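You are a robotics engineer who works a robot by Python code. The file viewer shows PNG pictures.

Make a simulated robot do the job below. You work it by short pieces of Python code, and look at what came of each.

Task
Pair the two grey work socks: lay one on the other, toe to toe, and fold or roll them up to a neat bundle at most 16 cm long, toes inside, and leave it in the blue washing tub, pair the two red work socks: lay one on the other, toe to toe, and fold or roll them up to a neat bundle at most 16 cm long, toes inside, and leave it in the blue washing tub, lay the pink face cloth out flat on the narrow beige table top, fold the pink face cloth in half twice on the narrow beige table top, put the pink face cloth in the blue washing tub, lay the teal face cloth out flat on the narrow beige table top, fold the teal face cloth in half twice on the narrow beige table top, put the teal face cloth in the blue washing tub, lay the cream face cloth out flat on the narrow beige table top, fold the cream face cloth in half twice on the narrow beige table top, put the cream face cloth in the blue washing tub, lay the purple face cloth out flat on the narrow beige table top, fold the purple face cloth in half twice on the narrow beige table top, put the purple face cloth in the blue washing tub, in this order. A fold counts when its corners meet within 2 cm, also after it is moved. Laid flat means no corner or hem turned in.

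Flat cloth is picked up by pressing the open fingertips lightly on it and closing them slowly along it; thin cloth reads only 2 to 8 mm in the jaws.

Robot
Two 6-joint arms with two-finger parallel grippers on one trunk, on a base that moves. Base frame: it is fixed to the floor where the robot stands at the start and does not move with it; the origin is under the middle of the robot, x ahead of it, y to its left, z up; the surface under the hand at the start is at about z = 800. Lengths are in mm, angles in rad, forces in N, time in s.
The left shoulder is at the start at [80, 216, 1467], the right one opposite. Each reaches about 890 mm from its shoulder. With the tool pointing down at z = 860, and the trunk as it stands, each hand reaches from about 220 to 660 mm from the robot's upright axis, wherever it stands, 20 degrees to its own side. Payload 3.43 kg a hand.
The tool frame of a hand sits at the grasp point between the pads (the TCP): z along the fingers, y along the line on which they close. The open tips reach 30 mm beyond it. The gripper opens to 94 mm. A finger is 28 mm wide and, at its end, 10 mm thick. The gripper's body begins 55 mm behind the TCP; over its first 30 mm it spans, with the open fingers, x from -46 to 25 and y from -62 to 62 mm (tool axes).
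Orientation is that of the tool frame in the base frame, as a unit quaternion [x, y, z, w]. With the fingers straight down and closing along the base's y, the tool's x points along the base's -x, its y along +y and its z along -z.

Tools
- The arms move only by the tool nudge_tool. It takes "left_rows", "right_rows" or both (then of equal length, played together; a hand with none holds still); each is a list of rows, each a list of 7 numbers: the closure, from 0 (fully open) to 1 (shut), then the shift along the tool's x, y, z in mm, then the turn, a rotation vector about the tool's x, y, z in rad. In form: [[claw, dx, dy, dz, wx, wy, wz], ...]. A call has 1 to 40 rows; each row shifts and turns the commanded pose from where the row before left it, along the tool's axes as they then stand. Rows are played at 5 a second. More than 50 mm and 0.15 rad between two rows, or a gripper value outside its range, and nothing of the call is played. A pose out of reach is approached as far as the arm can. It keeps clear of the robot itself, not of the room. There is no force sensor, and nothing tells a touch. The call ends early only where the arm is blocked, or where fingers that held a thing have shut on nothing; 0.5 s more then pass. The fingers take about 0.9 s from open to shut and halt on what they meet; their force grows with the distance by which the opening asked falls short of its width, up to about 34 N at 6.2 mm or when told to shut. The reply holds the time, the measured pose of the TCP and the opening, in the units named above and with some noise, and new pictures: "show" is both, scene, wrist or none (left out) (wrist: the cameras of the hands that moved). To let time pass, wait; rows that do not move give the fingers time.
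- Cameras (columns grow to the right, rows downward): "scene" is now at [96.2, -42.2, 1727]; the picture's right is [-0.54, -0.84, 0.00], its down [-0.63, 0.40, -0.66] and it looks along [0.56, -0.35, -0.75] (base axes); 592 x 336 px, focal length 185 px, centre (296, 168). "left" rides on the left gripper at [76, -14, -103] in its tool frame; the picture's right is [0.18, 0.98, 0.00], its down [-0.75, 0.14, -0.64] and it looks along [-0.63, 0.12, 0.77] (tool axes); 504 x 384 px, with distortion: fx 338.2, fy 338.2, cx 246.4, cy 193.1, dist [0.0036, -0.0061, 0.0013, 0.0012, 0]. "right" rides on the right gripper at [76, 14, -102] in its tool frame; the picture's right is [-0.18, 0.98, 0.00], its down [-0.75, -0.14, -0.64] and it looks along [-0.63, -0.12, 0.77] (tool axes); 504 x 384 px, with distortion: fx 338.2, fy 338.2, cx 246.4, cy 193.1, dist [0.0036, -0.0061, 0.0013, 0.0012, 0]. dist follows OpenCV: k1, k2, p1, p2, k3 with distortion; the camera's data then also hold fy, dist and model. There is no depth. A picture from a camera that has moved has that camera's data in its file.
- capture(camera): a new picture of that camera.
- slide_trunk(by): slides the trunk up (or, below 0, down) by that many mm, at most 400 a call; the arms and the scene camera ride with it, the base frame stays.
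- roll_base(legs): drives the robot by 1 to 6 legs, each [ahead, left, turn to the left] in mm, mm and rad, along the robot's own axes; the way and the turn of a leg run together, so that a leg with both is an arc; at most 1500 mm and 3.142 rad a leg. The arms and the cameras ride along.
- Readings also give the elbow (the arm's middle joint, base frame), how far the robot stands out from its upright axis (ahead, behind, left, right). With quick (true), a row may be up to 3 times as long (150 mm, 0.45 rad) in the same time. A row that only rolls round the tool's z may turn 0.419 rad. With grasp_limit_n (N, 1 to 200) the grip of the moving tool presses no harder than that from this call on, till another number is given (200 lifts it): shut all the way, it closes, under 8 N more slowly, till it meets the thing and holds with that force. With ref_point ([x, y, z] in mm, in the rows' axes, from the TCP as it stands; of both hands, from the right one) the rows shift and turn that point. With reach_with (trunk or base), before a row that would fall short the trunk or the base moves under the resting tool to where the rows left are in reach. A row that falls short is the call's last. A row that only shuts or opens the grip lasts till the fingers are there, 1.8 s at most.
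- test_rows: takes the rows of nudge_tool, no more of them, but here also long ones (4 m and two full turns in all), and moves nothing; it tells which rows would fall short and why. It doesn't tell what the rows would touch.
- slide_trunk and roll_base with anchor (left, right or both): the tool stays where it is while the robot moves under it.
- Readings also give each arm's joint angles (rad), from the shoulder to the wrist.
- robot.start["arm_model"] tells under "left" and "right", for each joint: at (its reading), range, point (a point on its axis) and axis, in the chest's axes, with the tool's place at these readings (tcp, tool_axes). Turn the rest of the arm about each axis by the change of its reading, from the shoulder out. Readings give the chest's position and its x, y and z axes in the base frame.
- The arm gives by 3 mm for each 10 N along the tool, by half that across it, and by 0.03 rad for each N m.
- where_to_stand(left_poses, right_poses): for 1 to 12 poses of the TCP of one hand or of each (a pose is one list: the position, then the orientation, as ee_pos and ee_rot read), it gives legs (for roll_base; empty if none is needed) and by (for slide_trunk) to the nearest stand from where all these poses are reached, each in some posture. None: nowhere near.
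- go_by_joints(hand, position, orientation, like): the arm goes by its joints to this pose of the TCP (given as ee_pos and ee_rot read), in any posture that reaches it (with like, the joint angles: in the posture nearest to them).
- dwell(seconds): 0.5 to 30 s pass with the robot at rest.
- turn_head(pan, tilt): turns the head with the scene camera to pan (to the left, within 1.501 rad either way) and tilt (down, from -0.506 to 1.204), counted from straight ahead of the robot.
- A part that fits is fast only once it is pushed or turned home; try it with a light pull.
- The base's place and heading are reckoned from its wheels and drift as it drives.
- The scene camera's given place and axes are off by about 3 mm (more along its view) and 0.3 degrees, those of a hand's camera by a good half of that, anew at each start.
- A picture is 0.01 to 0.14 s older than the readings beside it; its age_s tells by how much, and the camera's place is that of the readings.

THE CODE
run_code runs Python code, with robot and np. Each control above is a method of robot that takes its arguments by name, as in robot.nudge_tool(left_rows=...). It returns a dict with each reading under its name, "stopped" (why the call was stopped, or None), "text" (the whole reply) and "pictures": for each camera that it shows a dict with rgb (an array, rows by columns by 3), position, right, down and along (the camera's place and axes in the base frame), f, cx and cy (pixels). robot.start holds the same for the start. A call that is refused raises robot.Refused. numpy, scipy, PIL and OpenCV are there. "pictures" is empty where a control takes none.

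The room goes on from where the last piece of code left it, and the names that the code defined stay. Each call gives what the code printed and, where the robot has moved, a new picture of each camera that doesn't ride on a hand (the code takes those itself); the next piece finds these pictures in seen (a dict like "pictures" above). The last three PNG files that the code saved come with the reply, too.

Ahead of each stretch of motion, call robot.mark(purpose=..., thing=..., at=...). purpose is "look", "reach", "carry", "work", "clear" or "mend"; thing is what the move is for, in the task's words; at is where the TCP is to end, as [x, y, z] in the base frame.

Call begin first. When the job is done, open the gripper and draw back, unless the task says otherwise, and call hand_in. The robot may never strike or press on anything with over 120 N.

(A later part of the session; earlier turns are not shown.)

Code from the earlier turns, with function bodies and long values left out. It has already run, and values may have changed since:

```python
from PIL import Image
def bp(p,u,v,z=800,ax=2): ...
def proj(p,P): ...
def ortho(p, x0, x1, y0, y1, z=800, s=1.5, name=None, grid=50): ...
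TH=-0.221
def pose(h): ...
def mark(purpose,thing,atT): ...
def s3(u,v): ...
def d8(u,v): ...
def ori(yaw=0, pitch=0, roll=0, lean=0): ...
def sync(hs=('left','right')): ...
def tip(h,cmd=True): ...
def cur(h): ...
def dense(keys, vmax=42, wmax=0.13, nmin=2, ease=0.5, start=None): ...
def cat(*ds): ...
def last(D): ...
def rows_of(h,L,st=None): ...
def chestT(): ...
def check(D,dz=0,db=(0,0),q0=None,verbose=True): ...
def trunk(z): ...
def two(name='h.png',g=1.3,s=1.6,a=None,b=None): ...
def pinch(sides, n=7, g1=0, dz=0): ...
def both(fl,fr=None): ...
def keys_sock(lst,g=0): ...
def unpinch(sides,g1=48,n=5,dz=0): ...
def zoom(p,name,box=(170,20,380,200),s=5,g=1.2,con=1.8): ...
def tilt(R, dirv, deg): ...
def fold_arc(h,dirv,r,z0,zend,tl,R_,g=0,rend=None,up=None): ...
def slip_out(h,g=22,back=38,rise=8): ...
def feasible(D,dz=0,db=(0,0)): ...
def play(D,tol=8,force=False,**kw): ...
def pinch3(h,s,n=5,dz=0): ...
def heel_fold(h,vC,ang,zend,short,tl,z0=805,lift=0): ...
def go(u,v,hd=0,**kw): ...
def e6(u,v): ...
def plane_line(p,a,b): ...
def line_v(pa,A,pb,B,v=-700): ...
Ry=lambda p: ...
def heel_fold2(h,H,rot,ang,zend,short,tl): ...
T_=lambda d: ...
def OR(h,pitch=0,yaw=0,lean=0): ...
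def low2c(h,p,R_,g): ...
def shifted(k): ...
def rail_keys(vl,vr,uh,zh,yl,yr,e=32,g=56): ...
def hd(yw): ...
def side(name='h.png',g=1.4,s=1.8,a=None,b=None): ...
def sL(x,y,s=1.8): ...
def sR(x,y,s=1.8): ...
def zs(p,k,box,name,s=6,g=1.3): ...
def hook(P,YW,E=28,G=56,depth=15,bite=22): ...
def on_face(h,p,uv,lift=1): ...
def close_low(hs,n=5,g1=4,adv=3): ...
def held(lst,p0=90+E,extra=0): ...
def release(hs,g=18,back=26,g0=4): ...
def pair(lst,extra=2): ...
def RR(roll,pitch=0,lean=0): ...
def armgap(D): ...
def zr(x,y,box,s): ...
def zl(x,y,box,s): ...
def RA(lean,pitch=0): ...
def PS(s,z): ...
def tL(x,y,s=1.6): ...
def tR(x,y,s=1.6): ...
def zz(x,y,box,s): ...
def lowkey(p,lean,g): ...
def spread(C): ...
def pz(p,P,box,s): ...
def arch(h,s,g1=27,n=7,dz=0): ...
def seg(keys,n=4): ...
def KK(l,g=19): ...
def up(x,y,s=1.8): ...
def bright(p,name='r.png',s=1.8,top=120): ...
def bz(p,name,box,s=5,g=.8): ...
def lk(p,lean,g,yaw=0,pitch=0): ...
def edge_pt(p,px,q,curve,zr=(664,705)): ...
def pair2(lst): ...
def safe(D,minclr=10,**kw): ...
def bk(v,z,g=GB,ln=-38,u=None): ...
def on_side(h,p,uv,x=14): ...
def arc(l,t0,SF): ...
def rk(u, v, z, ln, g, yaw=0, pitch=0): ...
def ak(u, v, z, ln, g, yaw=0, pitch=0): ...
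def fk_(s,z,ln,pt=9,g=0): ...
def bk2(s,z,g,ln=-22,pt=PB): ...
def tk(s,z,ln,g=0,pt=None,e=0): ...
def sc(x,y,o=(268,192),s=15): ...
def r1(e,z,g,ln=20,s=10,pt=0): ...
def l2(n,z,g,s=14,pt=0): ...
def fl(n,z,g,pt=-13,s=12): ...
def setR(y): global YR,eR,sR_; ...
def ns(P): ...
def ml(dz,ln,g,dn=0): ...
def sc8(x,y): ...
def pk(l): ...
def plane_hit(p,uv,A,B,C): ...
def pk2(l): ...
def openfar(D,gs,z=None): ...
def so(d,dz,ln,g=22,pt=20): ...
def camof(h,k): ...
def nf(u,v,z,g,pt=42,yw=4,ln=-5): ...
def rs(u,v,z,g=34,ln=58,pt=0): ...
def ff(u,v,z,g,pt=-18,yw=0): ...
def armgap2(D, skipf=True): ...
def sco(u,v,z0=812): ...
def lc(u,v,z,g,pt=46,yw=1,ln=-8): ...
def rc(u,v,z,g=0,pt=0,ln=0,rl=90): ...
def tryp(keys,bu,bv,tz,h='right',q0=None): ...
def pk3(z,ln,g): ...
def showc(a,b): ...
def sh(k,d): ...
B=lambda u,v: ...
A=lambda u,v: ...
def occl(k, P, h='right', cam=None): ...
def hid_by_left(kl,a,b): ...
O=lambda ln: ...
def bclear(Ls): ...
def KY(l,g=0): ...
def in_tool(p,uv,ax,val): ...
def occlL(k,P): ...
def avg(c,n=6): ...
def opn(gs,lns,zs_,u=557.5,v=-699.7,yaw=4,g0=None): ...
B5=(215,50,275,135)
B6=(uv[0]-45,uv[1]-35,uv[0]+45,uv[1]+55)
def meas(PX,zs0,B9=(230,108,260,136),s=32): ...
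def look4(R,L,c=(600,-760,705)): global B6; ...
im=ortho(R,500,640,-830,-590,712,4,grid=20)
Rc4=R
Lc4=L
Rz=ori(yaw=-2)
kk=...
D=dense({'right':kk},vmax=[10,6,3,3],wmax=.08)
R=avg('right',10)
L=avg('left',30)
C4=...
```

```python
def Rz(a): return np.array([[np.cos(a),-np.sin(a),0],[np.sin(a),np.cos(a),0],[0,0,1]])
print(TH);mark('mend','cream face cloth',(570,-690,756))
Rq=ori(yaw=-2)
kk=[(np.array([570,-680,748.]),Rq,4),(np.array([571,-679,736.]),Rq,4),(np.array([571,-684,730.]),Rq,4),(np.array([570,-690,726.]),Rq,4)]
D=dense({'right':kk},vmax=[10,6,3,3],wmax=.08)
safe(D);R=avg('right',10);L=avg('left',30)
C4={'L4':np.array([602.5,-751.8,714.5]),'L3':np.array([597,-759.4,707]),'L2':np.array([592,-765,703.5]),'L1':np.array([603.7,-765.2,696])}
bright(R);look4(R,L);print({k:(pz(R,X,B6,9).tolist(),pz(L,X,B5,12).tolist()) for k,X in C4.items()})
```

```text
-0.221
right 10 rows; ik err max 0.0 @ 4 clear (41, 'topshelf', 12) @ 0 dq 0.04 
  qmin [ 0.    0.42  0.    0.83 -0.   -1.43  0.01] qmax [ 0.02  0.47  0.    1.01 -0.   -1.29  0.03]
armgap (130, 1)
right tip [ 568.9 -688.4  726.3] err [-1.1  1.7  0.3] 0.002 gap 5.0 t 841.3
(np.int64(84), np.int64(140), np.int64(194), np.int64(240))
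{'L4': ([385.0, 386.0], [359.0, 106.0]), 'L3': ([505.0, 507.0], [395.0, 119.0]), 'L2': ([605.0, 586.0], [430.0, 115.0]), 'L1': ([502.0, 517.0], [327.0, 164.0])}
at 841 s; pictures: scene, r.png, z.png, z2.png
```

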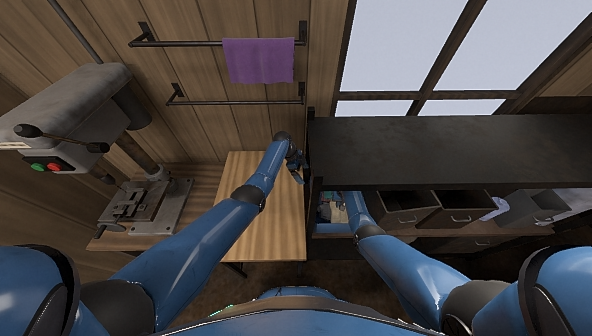

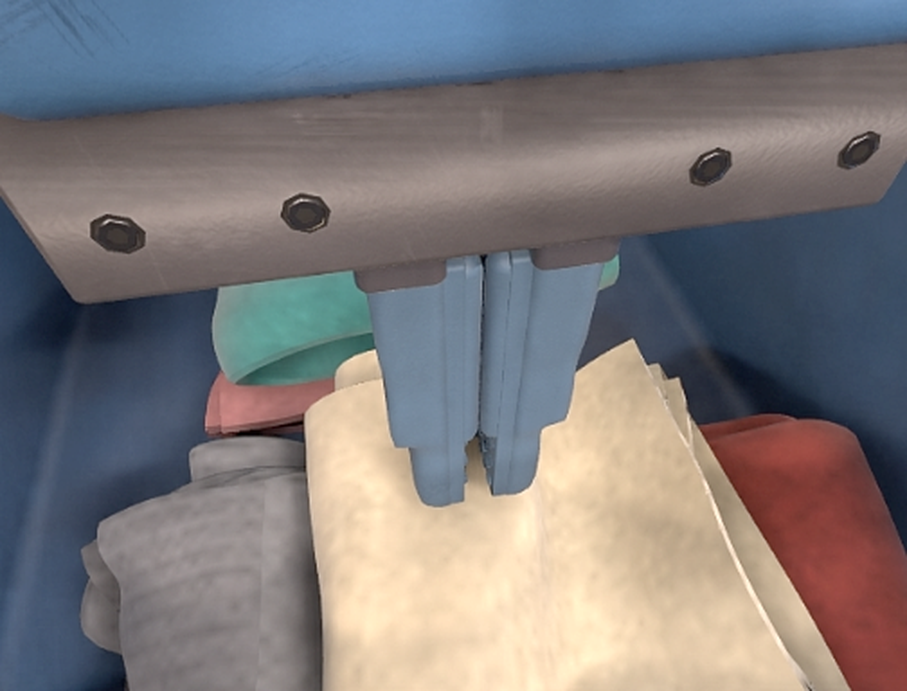

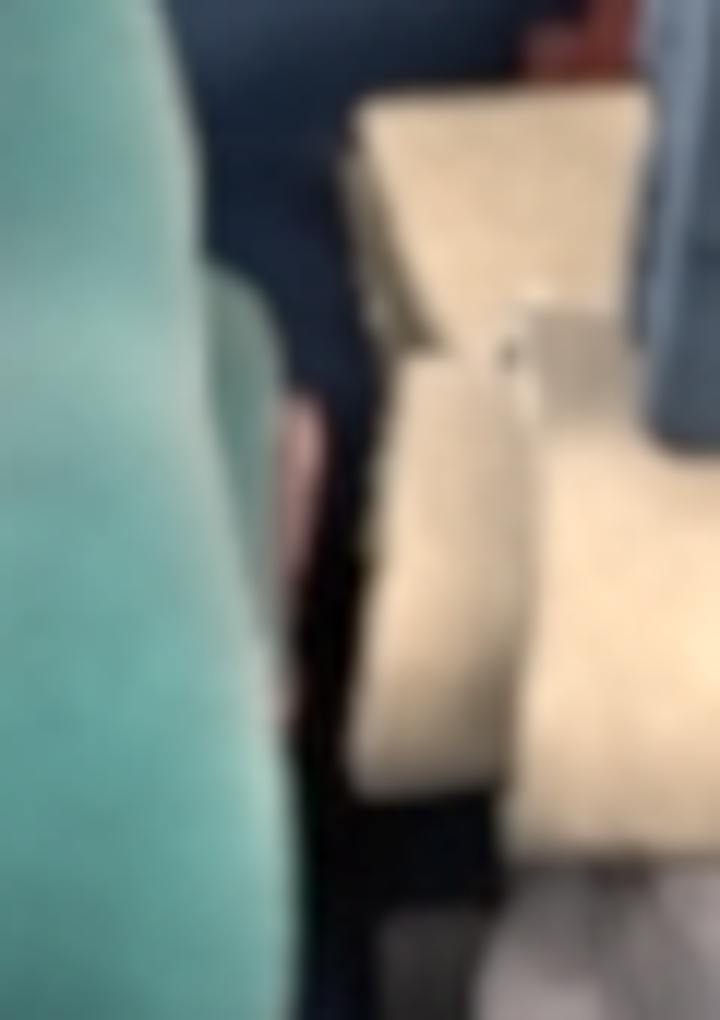

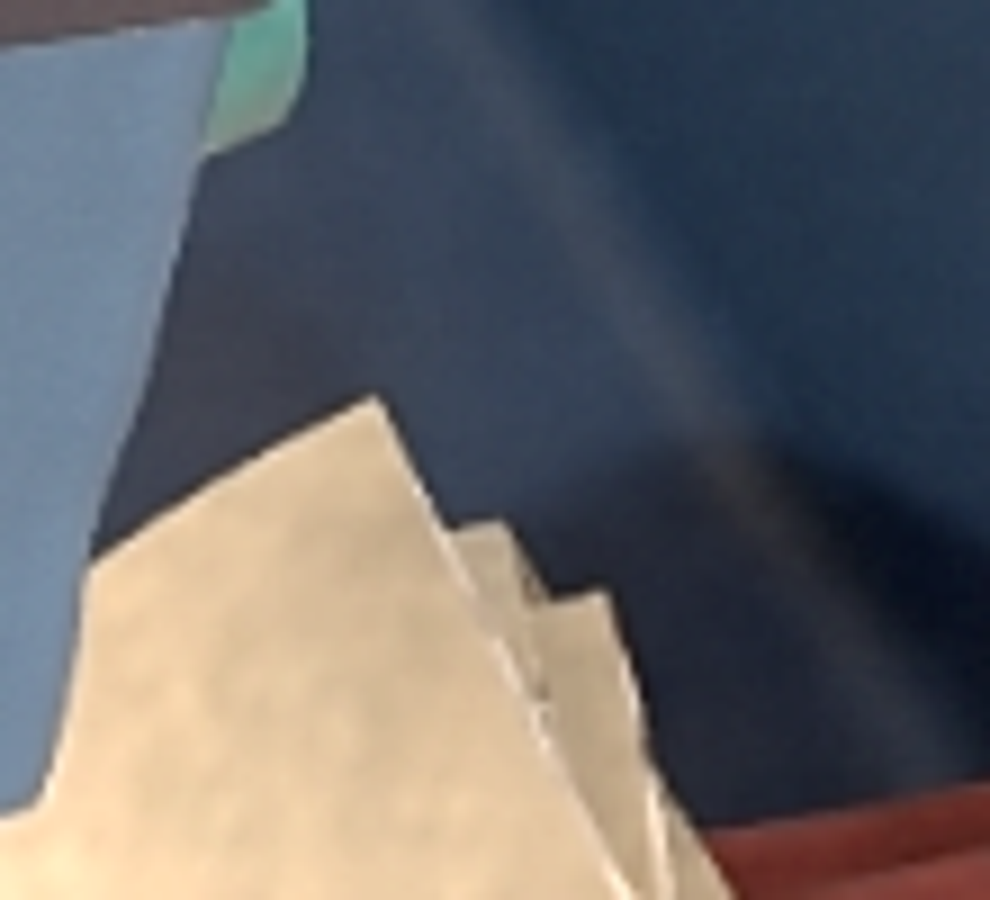

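```python
def ab(A,B):
    A=np.array(A,float);B=np.array(B,float);d=A-B;g=np.linalg.norm(d)
    return ((A+B)/2,ori(yaw=np.degrees(np.arctan2(-d[0],d[1])),lean=np.degrees(np.arcsin(d[2]/g))),g)
kk=[ab((570,-688,726),(569.5,-706,726)),ab((570,-688,726),(569,-724,722)),ab((570,-688,725.5),(569,-730,716)),ab((570,-688,725.5),(569,-730,712.5))]
for k in kk: print(k[0],k[2],k[1][:,1].round(2))
D=dense({'right':kk},vmax=[4,4,3,2],wmax=.06)
D=cat(D,{'right':[kk[-1]]+[(kk[-1][0]+[-.4*i,-2*i,0],kk[-1][1],kk[-1][2]) for i in(1,2,3)]})
Rc=R;p0,R0=pose('right')
for P in C4.values(): print(occl(D['right'][-1],P))
safe(D,minclr=8);R=avg('right',10);L=avg('left',30)
bright(R);look4(R,L);print({k:(pz(R,X,B6,9).tolist(),pz(L,X,B5,12).tolist()) for k,X in C4.items()})
```

```text
[ 569.75 -697.    726.  ] 18.006943105369107 [0.03 1.   0.  ]
[ 569.5 -706.   724. ] 36.235341863986875 [0.03 0.99 0.11]
[ 569.5  -709.    720.75] 43.072613108563544 [0.02 0.98 0.22]
[ 569.5 -709.   719. ] 43.977266854592045 [0.02 0.96 0.3 ]
('finger', array([191.29059391, 211.42047454]))
('finger', array([171.633781  , 200.05378278]))
('finger', array([157.02774872, 192.67539684]))
('finger', array([163.43383978, 200.85512026]))
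right 14 rows; ik err max 0.0 @ 0 clear (20, 'tubR', 20) @ 13 dq 0.05 
  qmin [ 0.03  0.47  0.    0.62 -0.   -1.29 -0.3 ] qmax [ 0.21  0.55  0.    0.83  0.31 -1.24  0.  ]
armgap (148, 0)
right tip [ 567.7 -713.5  719.4] err [-0.5  1.5  0.4] 0.001 gap 44.6 t 845.2
(np.int64(115), np.int64(159), np.int64(225), np.int64(259))
{'L4': ([322.0, 411.0], [359.0, 106.0]), 'L3': ([498.0, 513.0], [395.0, 119.0]), 'L2': ([629.0, 579.0], [430.0, 115.0]), 'L1': ([570.0, 507.0], [327.0, 164.0])}
at 846 s; pictures: scene, r.png, z.png, z2.png
```

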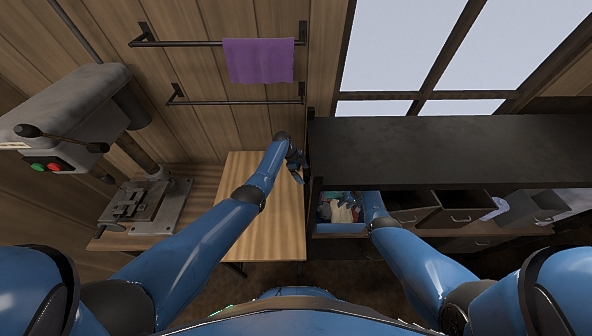

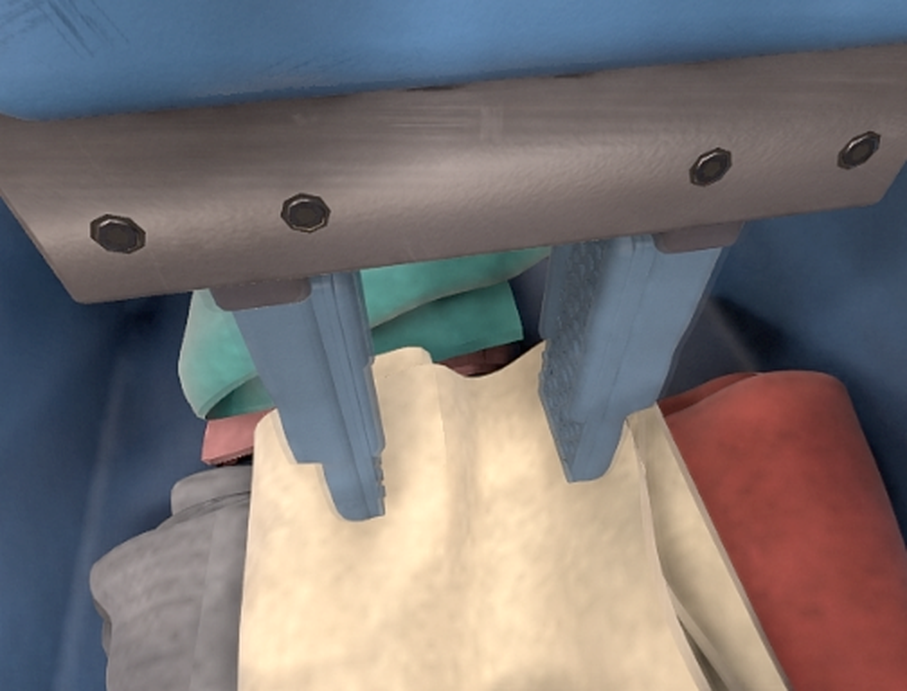

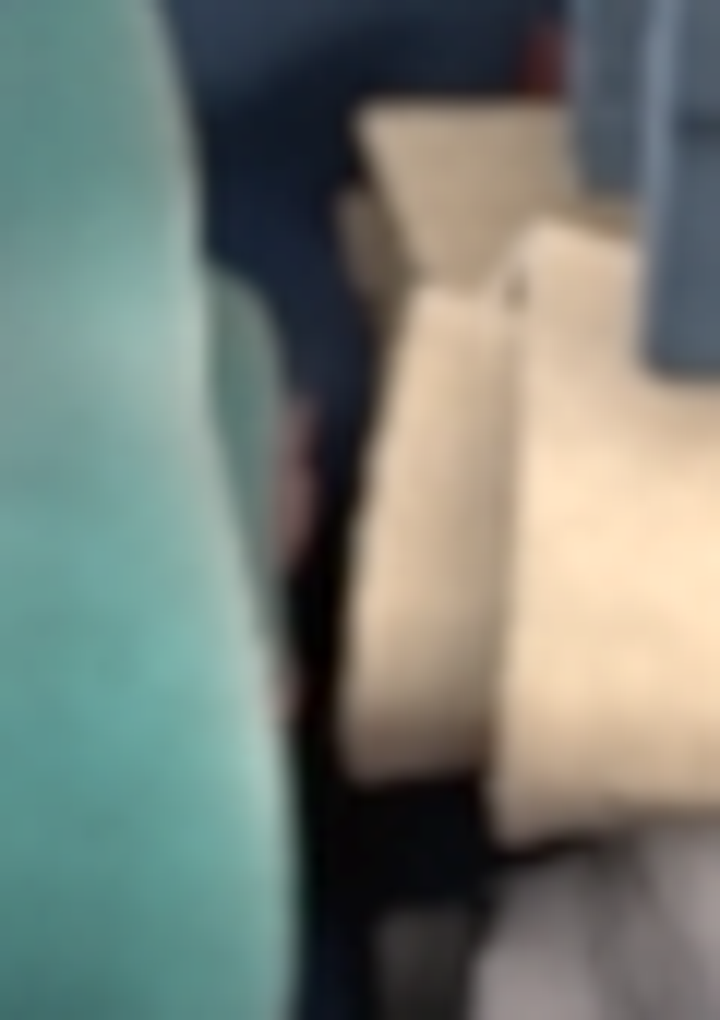

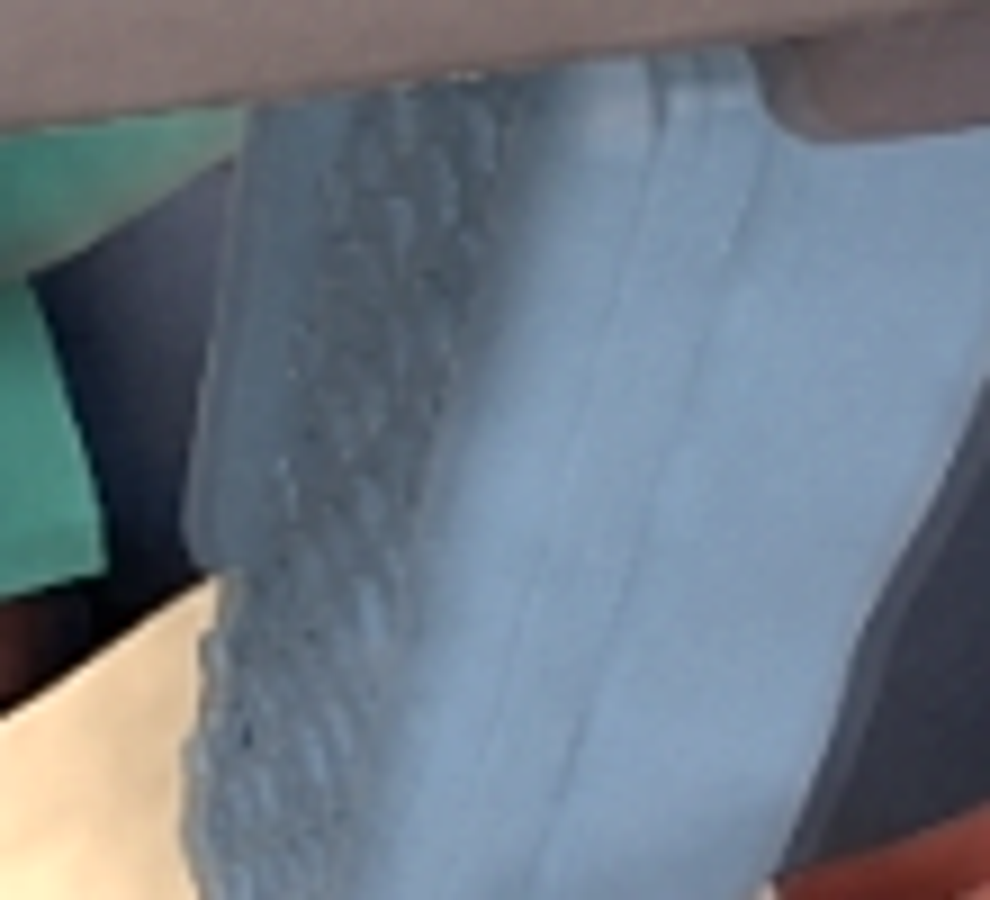

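```python
ims=[]
for p_ in(Rc4,R):
    im=ortho(p_,500,630,-820,-680,708,5,grid=20);ims.append((255*(im/255.)**.8).astype(np.uint8))
Image.fromarray(np.hstack(ims)).save('o.png')
L=avg('left',40);ims=[]
for p_ in(Lc4,L):
    a=p_['rgb'][95:140,222:258][::-1,::-1].astype(float);a=(255*np.clip(a/np.percentile(a,99.5),0,1)**.6).astype(np.uint8);ims.append(np.array(Image.fromarray(a).resize((36*18,45*18),Image.LANCZOS)))
Image.fromarray(np.hstack(ims)).save('z.png');bright(L,'l.png');print(R['position'].round(),Rc4['position'].round())
```

```text
[ 491. -737.  850.] [ 491. -671.  895.]
at 846 s; pictures: o.png, z.png, l.png
```

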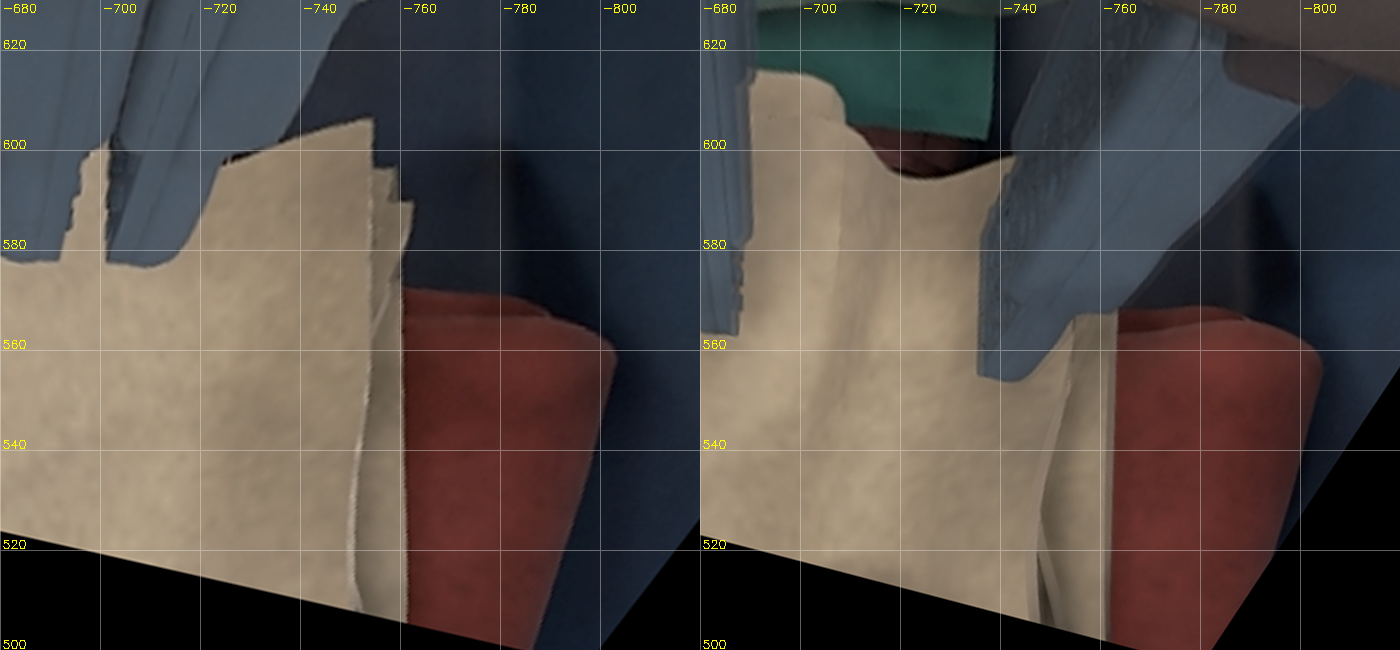

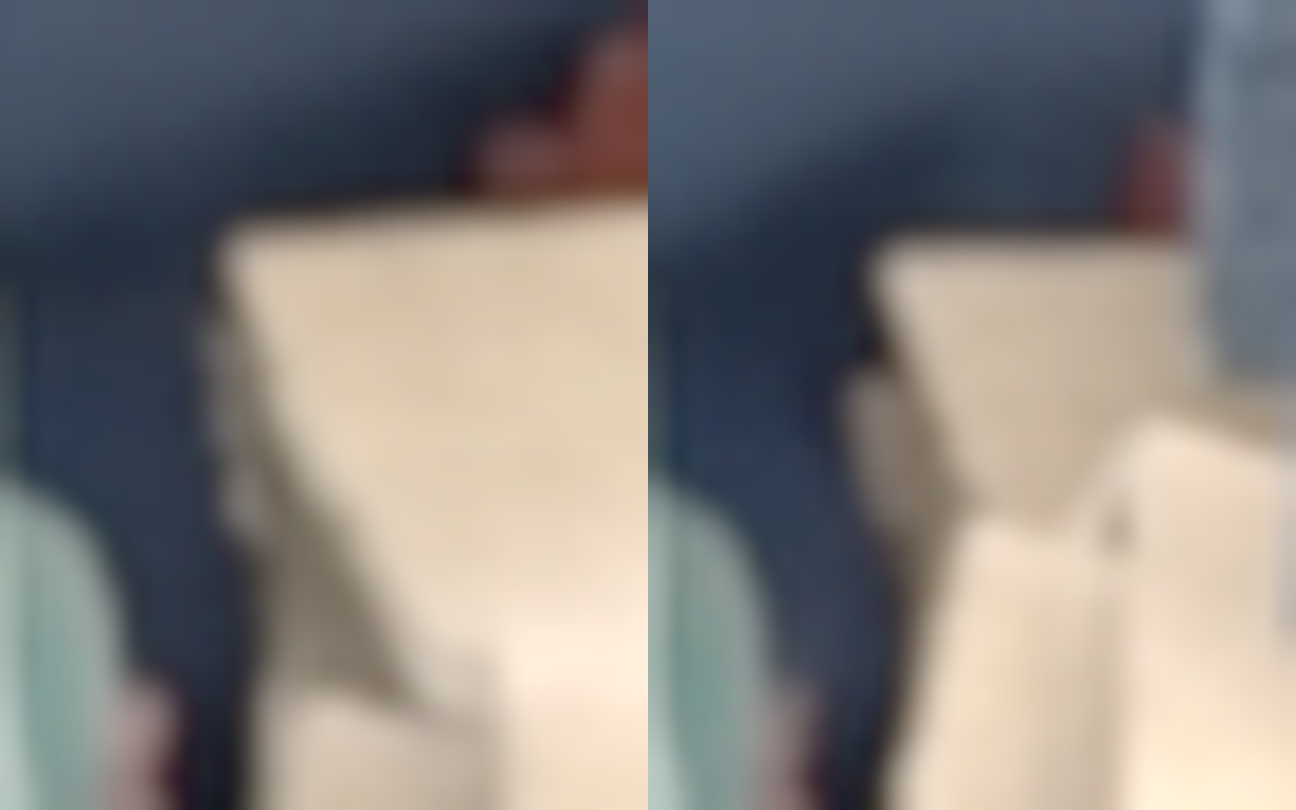

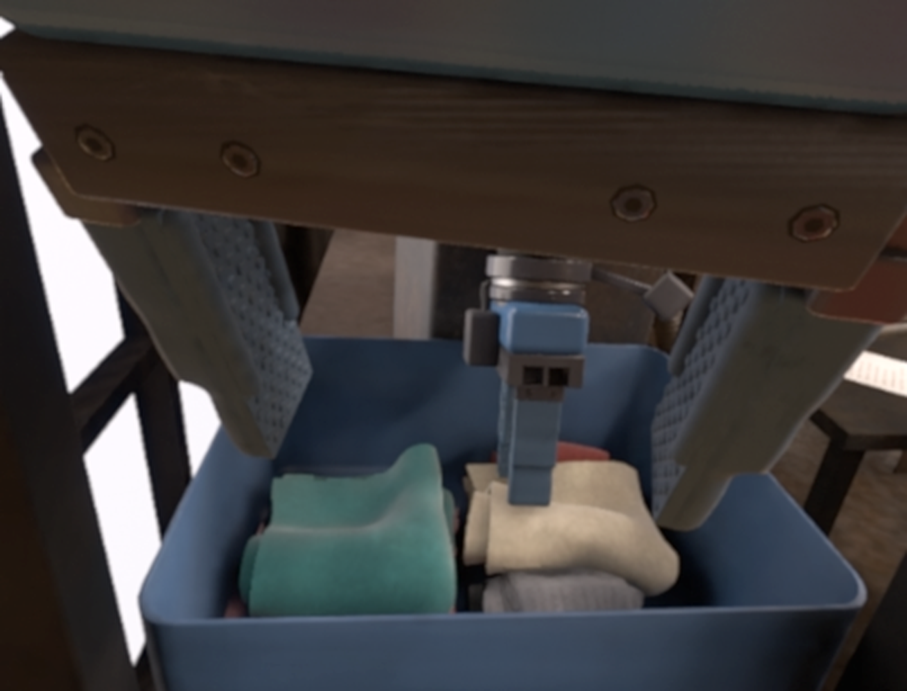

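```python
k0=ab((567.8,-694,725.5),(566.8,-735.5,710.5))
D={'right':[k0,k0]+[(k0[0]+[-.3*i,-1.7*i,0],k0[1],k0[2]) for i in(1,2,3)]}
Rp_=R;Lp_=L
safe(D,minclr=8);R=avg('right',10);L=avg('left',30)
def cmp2(Ra,La):
    ims=[]
    for p_ in(Ra,R):
        im=ortho(p_,500,630,-820,-680,708,5,grid=20);ims.append((255*(im/255.)**.8).astype(np.uint8))
    Image.fromarray(np.hstack(ims)).save('o.png');ims=[]
    for p_ in(La,L):
        a=p_['rgb'][90:145,222:258][::-1,::-1].astype(float);a=(255*np.clip(a/np.percentile(a,99.5),0,1)**.6).astype(np.uint8);ims.append(np.array(Image.fromarray(a).resize((36*16,55*16),Image.LANCZOS)))
    Image.fromarray(np.hstack(ims)).save('z.png')
cmp2(Rp_,Lp_)
```

```text
right 5 rows; ik err max 0.0 @ 0 clear (12, 'tubR', 20) @ 4 dq 0.0 
  qmin [ 0.23  0.57  0.    0.56  0.36 -1.24 -0.36] qmax [ 0.24  0.58  0.    0.57  0.36 -1.23 -0.35]
armgap (202, 0)
right tip [ 566.2 -716.7  719.1] err [-0.3  3.3  1.2] 0.006 gap 42.8 t 847.1
at 847 s; pictures: scene, o.png, z.png
```

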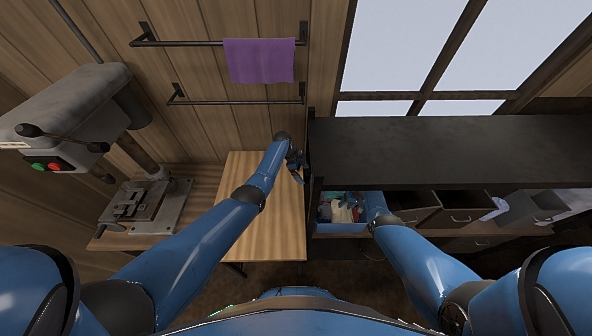

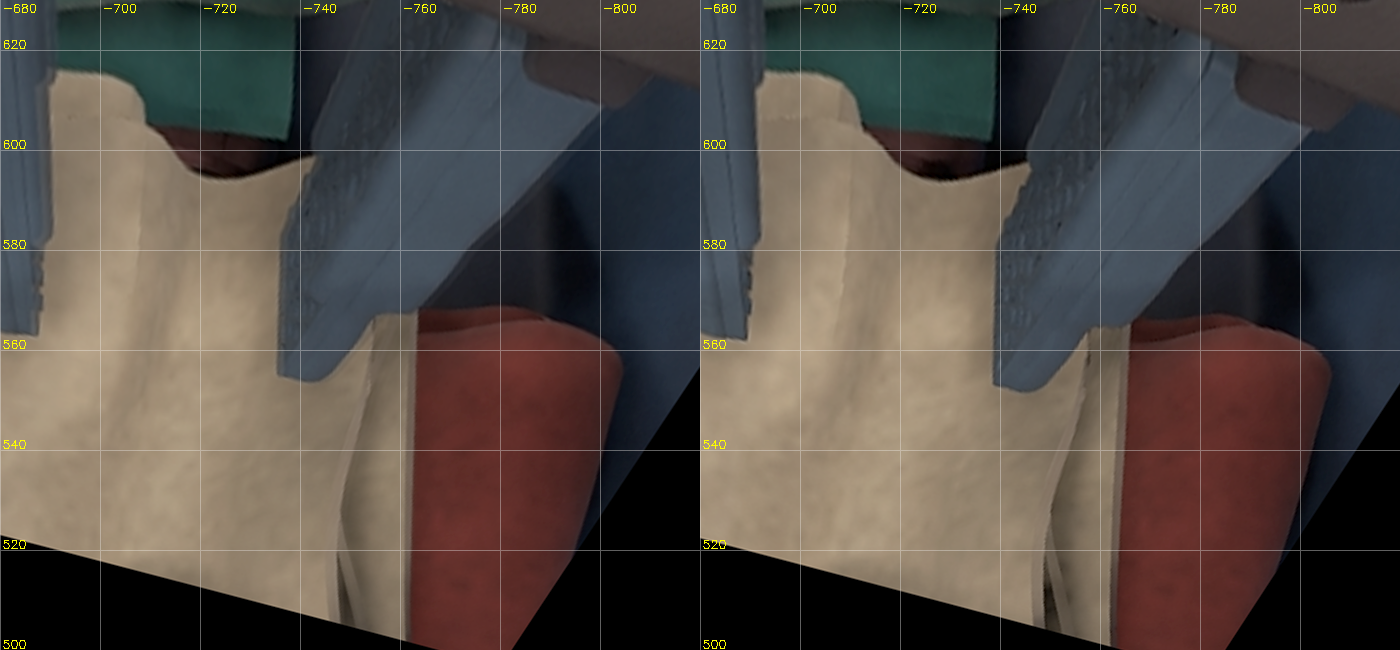

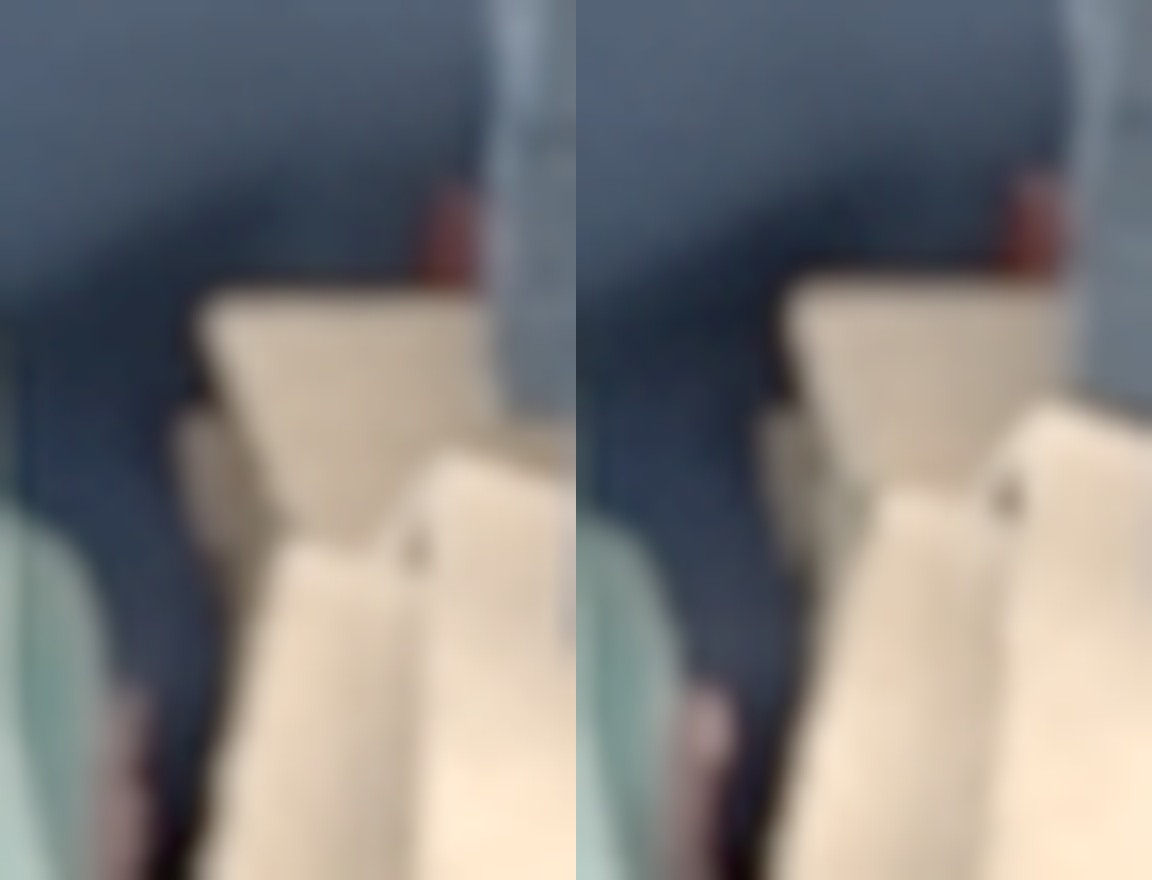

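```python
Lp_=L;Rp_=R
mark('clear','cream face cloth',(560,-745,778))
kk=[ab((567,-697,733),(566,-739,721)),(np.array([564,-725,745.]),ori(yaw=0,lean=5),56),(np.array([562,-750,752.]),ori(yaw=0,lean=-6),66)]
D=dense({'right':kk},vmax=[6,12,14],wmax=.08)
safe(D,minclr=8);R=avg('right',10);L=avg('left',40)
bright(R);look4(R,L);print({k:(pz(R,X,B6,9).tolist(),pz(L,X,B5,12).tolist()) for k,X in C4.items()})
```

```text
right 8 rows; ik err max 0.0 @ 0 clear (14, 'tubR', 20) @ 0 dq 0.1 
  qmin [ 0.1   0.41  0.    0.59 -0.1  -1.4  -0.34] qmax [ 0.24  0.57  0.    1.    0.35 -1.25 -0.08]
armgap (177, 5)
right tip [ 561.1 -748.2  752.1] err [-1.1  1.9  0.1] 0.006 gap 66.6 t 849.6
(np.int64(193), np.int64(105), np.int64(303), np.int64(205))
{'L4': ([377.0, 392.0], [358.0, 107.0]), 'L3': ([490.0, 510.0], [394.0, 120.0]), 'L2': ([577.0, 590.0], [429.0, 116.0]), 'L1': ([535.0, 509.0], [326.0, 165.0])}
at 850 s; pictures: scene, r.png, z.png, z2.png
```

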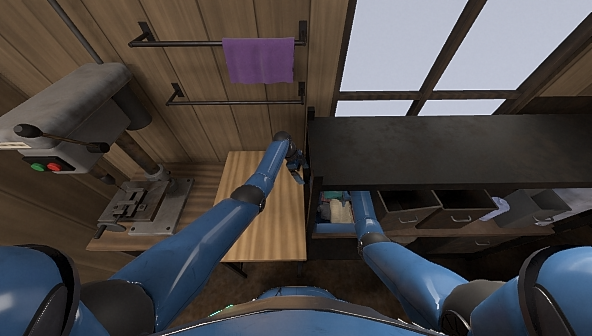

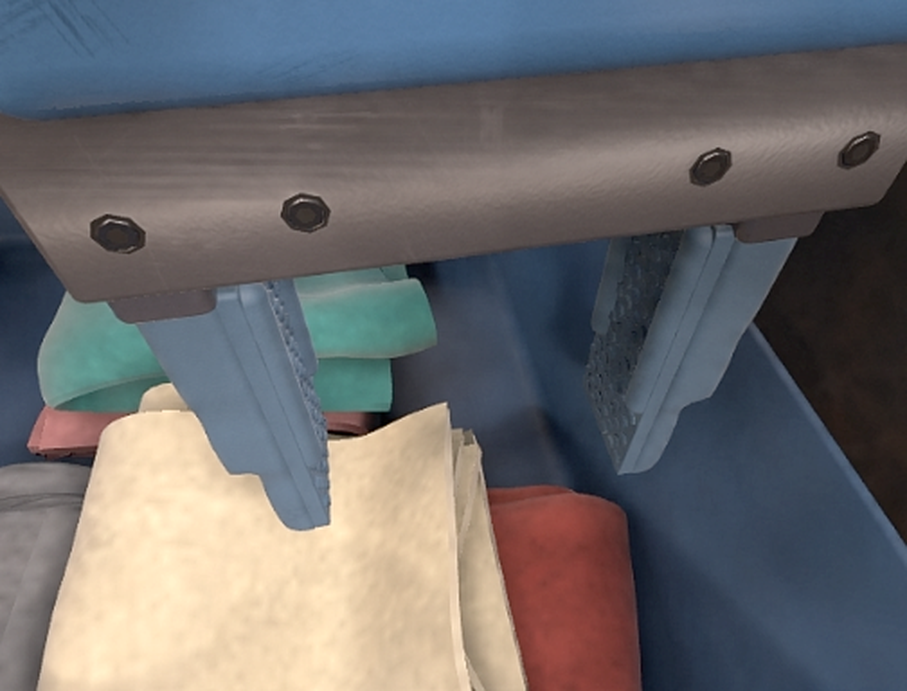

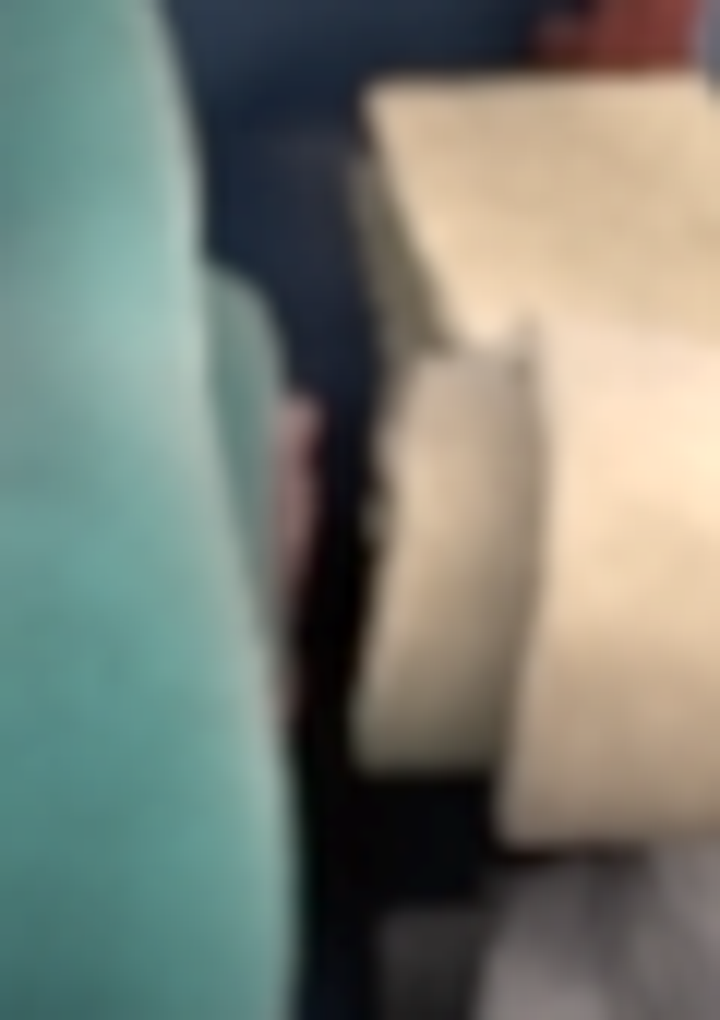

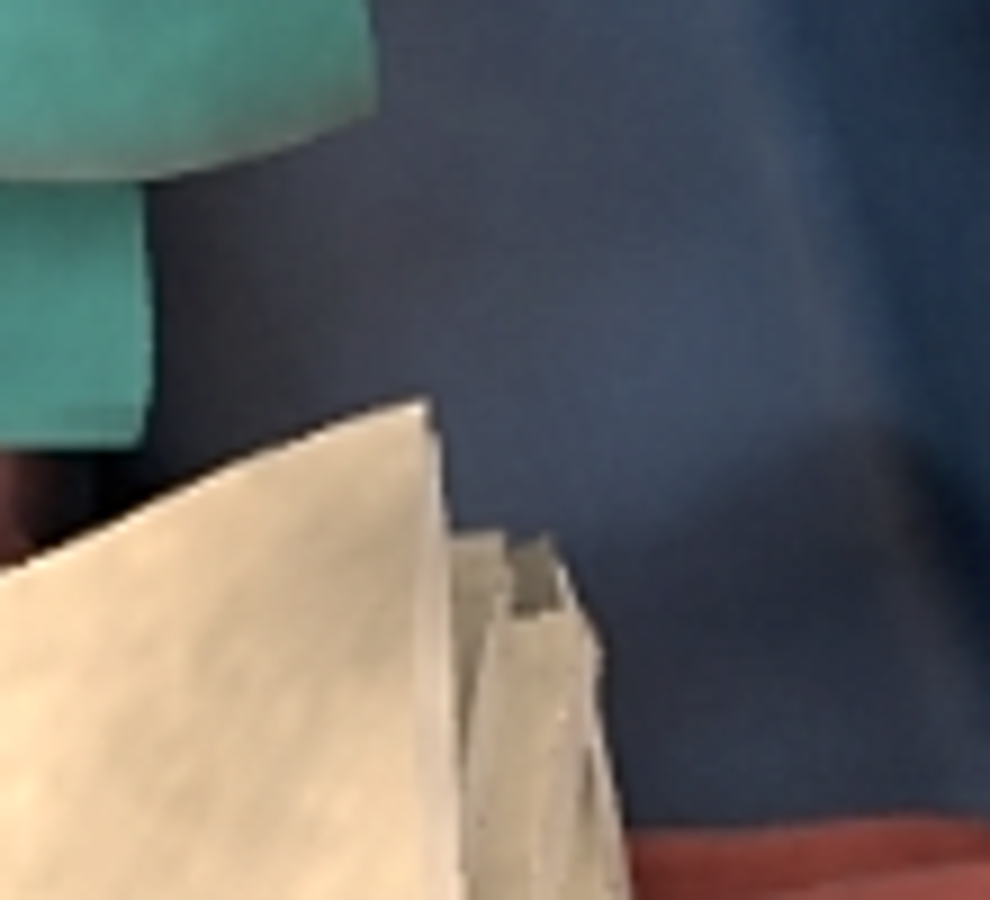

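```python
meas({'L4':(430,399),'L3':(505,532),'L2':(580,606),'L1':(552,536)},(692,696,700,704,708,712,716),B9=(230,112,260,140))
Rc5=R;Lc5=L
im=ortho(R,500,640,-830,-620,712,4,grid=20);Image.fromarray((255*(im/255.)**.6).astype(np.uint8)).save('o.png')
bright(L,'l.png')
```

```text
L4 [[617.2, -760.1, 692.0], [614.4, -759.2, 696.0], [611.6, -758.4, 700.0], [608.8, -757.5, 704.0], [606.0, -756.7, 708.0], [603.2, -755.8, 712.0], [600.5, -755.0, 716.0]]
L3 [[604.6, -763.6, 692.0], [602.0, -762.6, 696.0], [599.5, -761.7, 700.0], [597.0, -760.8, 704.0], [594.5, -759.9, 708.0], [592.0, -759.0, 712.0], [589.4, -758.0, 716.0]]
L2 [[597.6, -767.9, 692.0], [595.2, -766.9, 696.0], [592.8, -765.8, 700.0], [590.5, -764.8, 704.0], [588.1, -763.8, 708.0], [585.7, -762.8, 712.0], [583.3, -761.8, 716.0]]
L1 [[603.8, -767.0, 692.0], [601.3, -766.0, 696.0], [598.8, -765.0, 700.0], [596.3, -764.0, 704.0], [593.8, -763.0, 708.0], [591.3, -762.0, 712.0], [588.8, -761.1, 716.0]]
at 850 s; pictures: z.png, o.png, l.png
```

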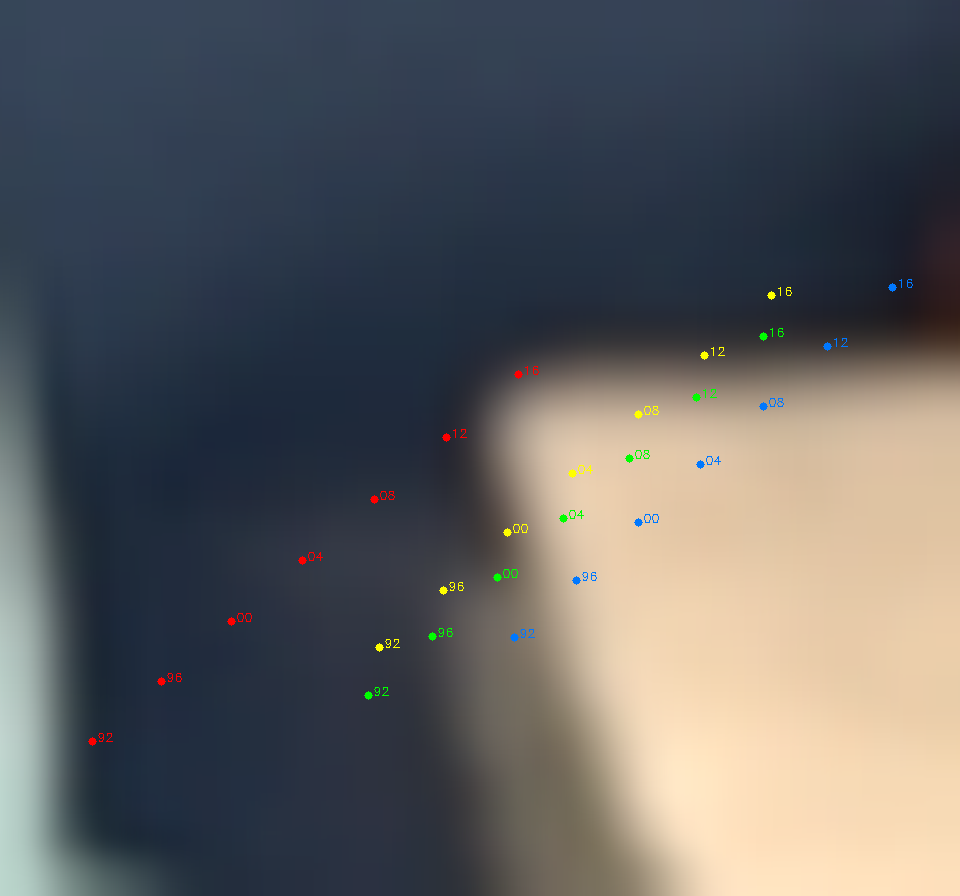

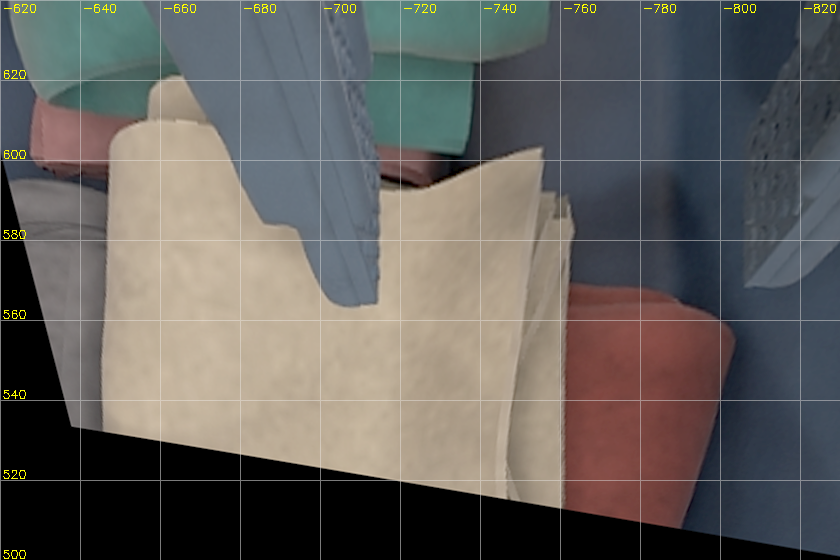

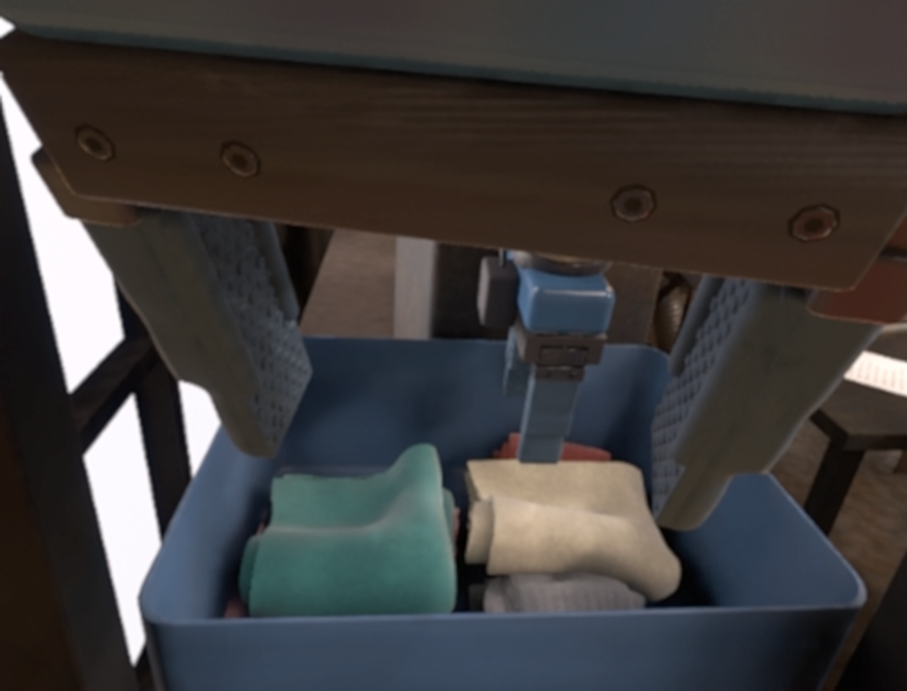

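```python
mark('mend','cream face cloth',(588,-765,740))
kk=[lk((584,-732,732),-7,42,yaw=-3),lk((589,-737,716),-7,34,yaw=-5),lk((589,-740,709),-7,34,yaw=-5),lk((588.5,-746,705.5),-7,34,yaw=-5)]
D=dense({'right':kk},vmax=[14,9,4,3],wmax=.08)
Lp_=L;Rp_=R
safe(D,minclr=8);R=avg('right',10);L=avg('left',30)
bright(R);look4(R,L)
```

```text
right 10 rows; ik err max 0.0 @ 9 clear (-3, 'topshelf', 10) @ 9 dq 0.12 
  qmin [ 0.09  0.44  0.    0.34 -0.14 -1.37 -0.06] qmax [ 0.11  0.69  0.    0.94 -0.11 -1.03  0.06]
Traceback (most recent call last):
  File "code463", line 5, in <module>
    safe(D,minclr=8);R=avg('right',10);L=avg('left',30)
    ~~~~^^^^^^^^^^^^
  File "code207", line 7, in safe
    assert min(int(x) for x in re.findall(r'clear \((-?\d+)',s_))>=minclr,'clearance'
           ^^^^^^^^^^^^^^^^^^^^^^^^^^^^^^^^^^^^^^^^^^^^^^^^^^^^^^^^^^^^^^
AssertionError: clearance
at 850 s; pictures: none, as the robot has not moved
```

```python
for pt in(3,5):
    kk=[lk((584,-732,732),-7,42,yaw=-3,pitch=pt*.7),lk((589,-737,716),-7,34,yaw=-5,pitch=pt),lk((589,-740,709),-7,34,yaw=-5,pitch=pt),lk((588.5,-746,705.5),-7,34,yaw=-5,pitch=pt)]
    D=dense({'right':kk},vmax=[14,9,4,3],wmax=.08);check(D)
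```

```text
right 10 rows; ik err max 0.0 @ 7 clear (17, 'tubR', 26) @ 9 dq 0.09 
  qmin [ 0.09  0.43  0.    0.56 -0.14 -1.37 -0.06] qmax [ 0.11  0.58  0.    0.96 -0.11 -1.09  0.04]
right 10 rows; ik err max 0.0 @ 7 clear (16, 'tubR', 26) @ 9 dq 0.07 
  qmin [ 0.09  0.42  0.    0.65 -0.14 -1.37 -0.06] qmax [ 0.11  0.53  0.    0.97 -0.11 -1.09  0.04]
at 850 s; pictures: none, as the robot has not moved
```

```python
pt=3
kk=[lk((584,-732,732),-7,42,yaw=-3,pitch=pt*.7),lk((589,-737,716),-7,34,yaw=-5,pitch=pt),lk((589,-740,709),-7,34,yaw=-5,pitch=pt),lk((588.5,-746,705.5),-7,34,yaw=-5,pitch=pt)]
D=dense({'right':kk},vmax=[14,9,4,3],wmax=.08)
safe(D,minclr=8);R=avg('right',10);L=avg('left',30)
bright(R);look4(R,L)
```

```text
right 10 rows; ik err max 0.0 @ 7 clear (17, 'tubR', 26) @ 9 dq 0.09 
  qmin [ 0.09  0.43  0.    0.56 -0.14 -1.37 -0.06] qmax [ 0.11  0.58  0.    0.96 -0.11 -1.09  0.04]
armgap (181, 1)
right tip [ 586.1 -760.8  707.9] err [-0.9  2.   0.3] 0.003 gap 35.6 t 851.8
(np.int64(202), np.int64(110), np.int64(312), np.int64(210))
at 852 s; pictures: scene, r.png, z.png, z2.png
```

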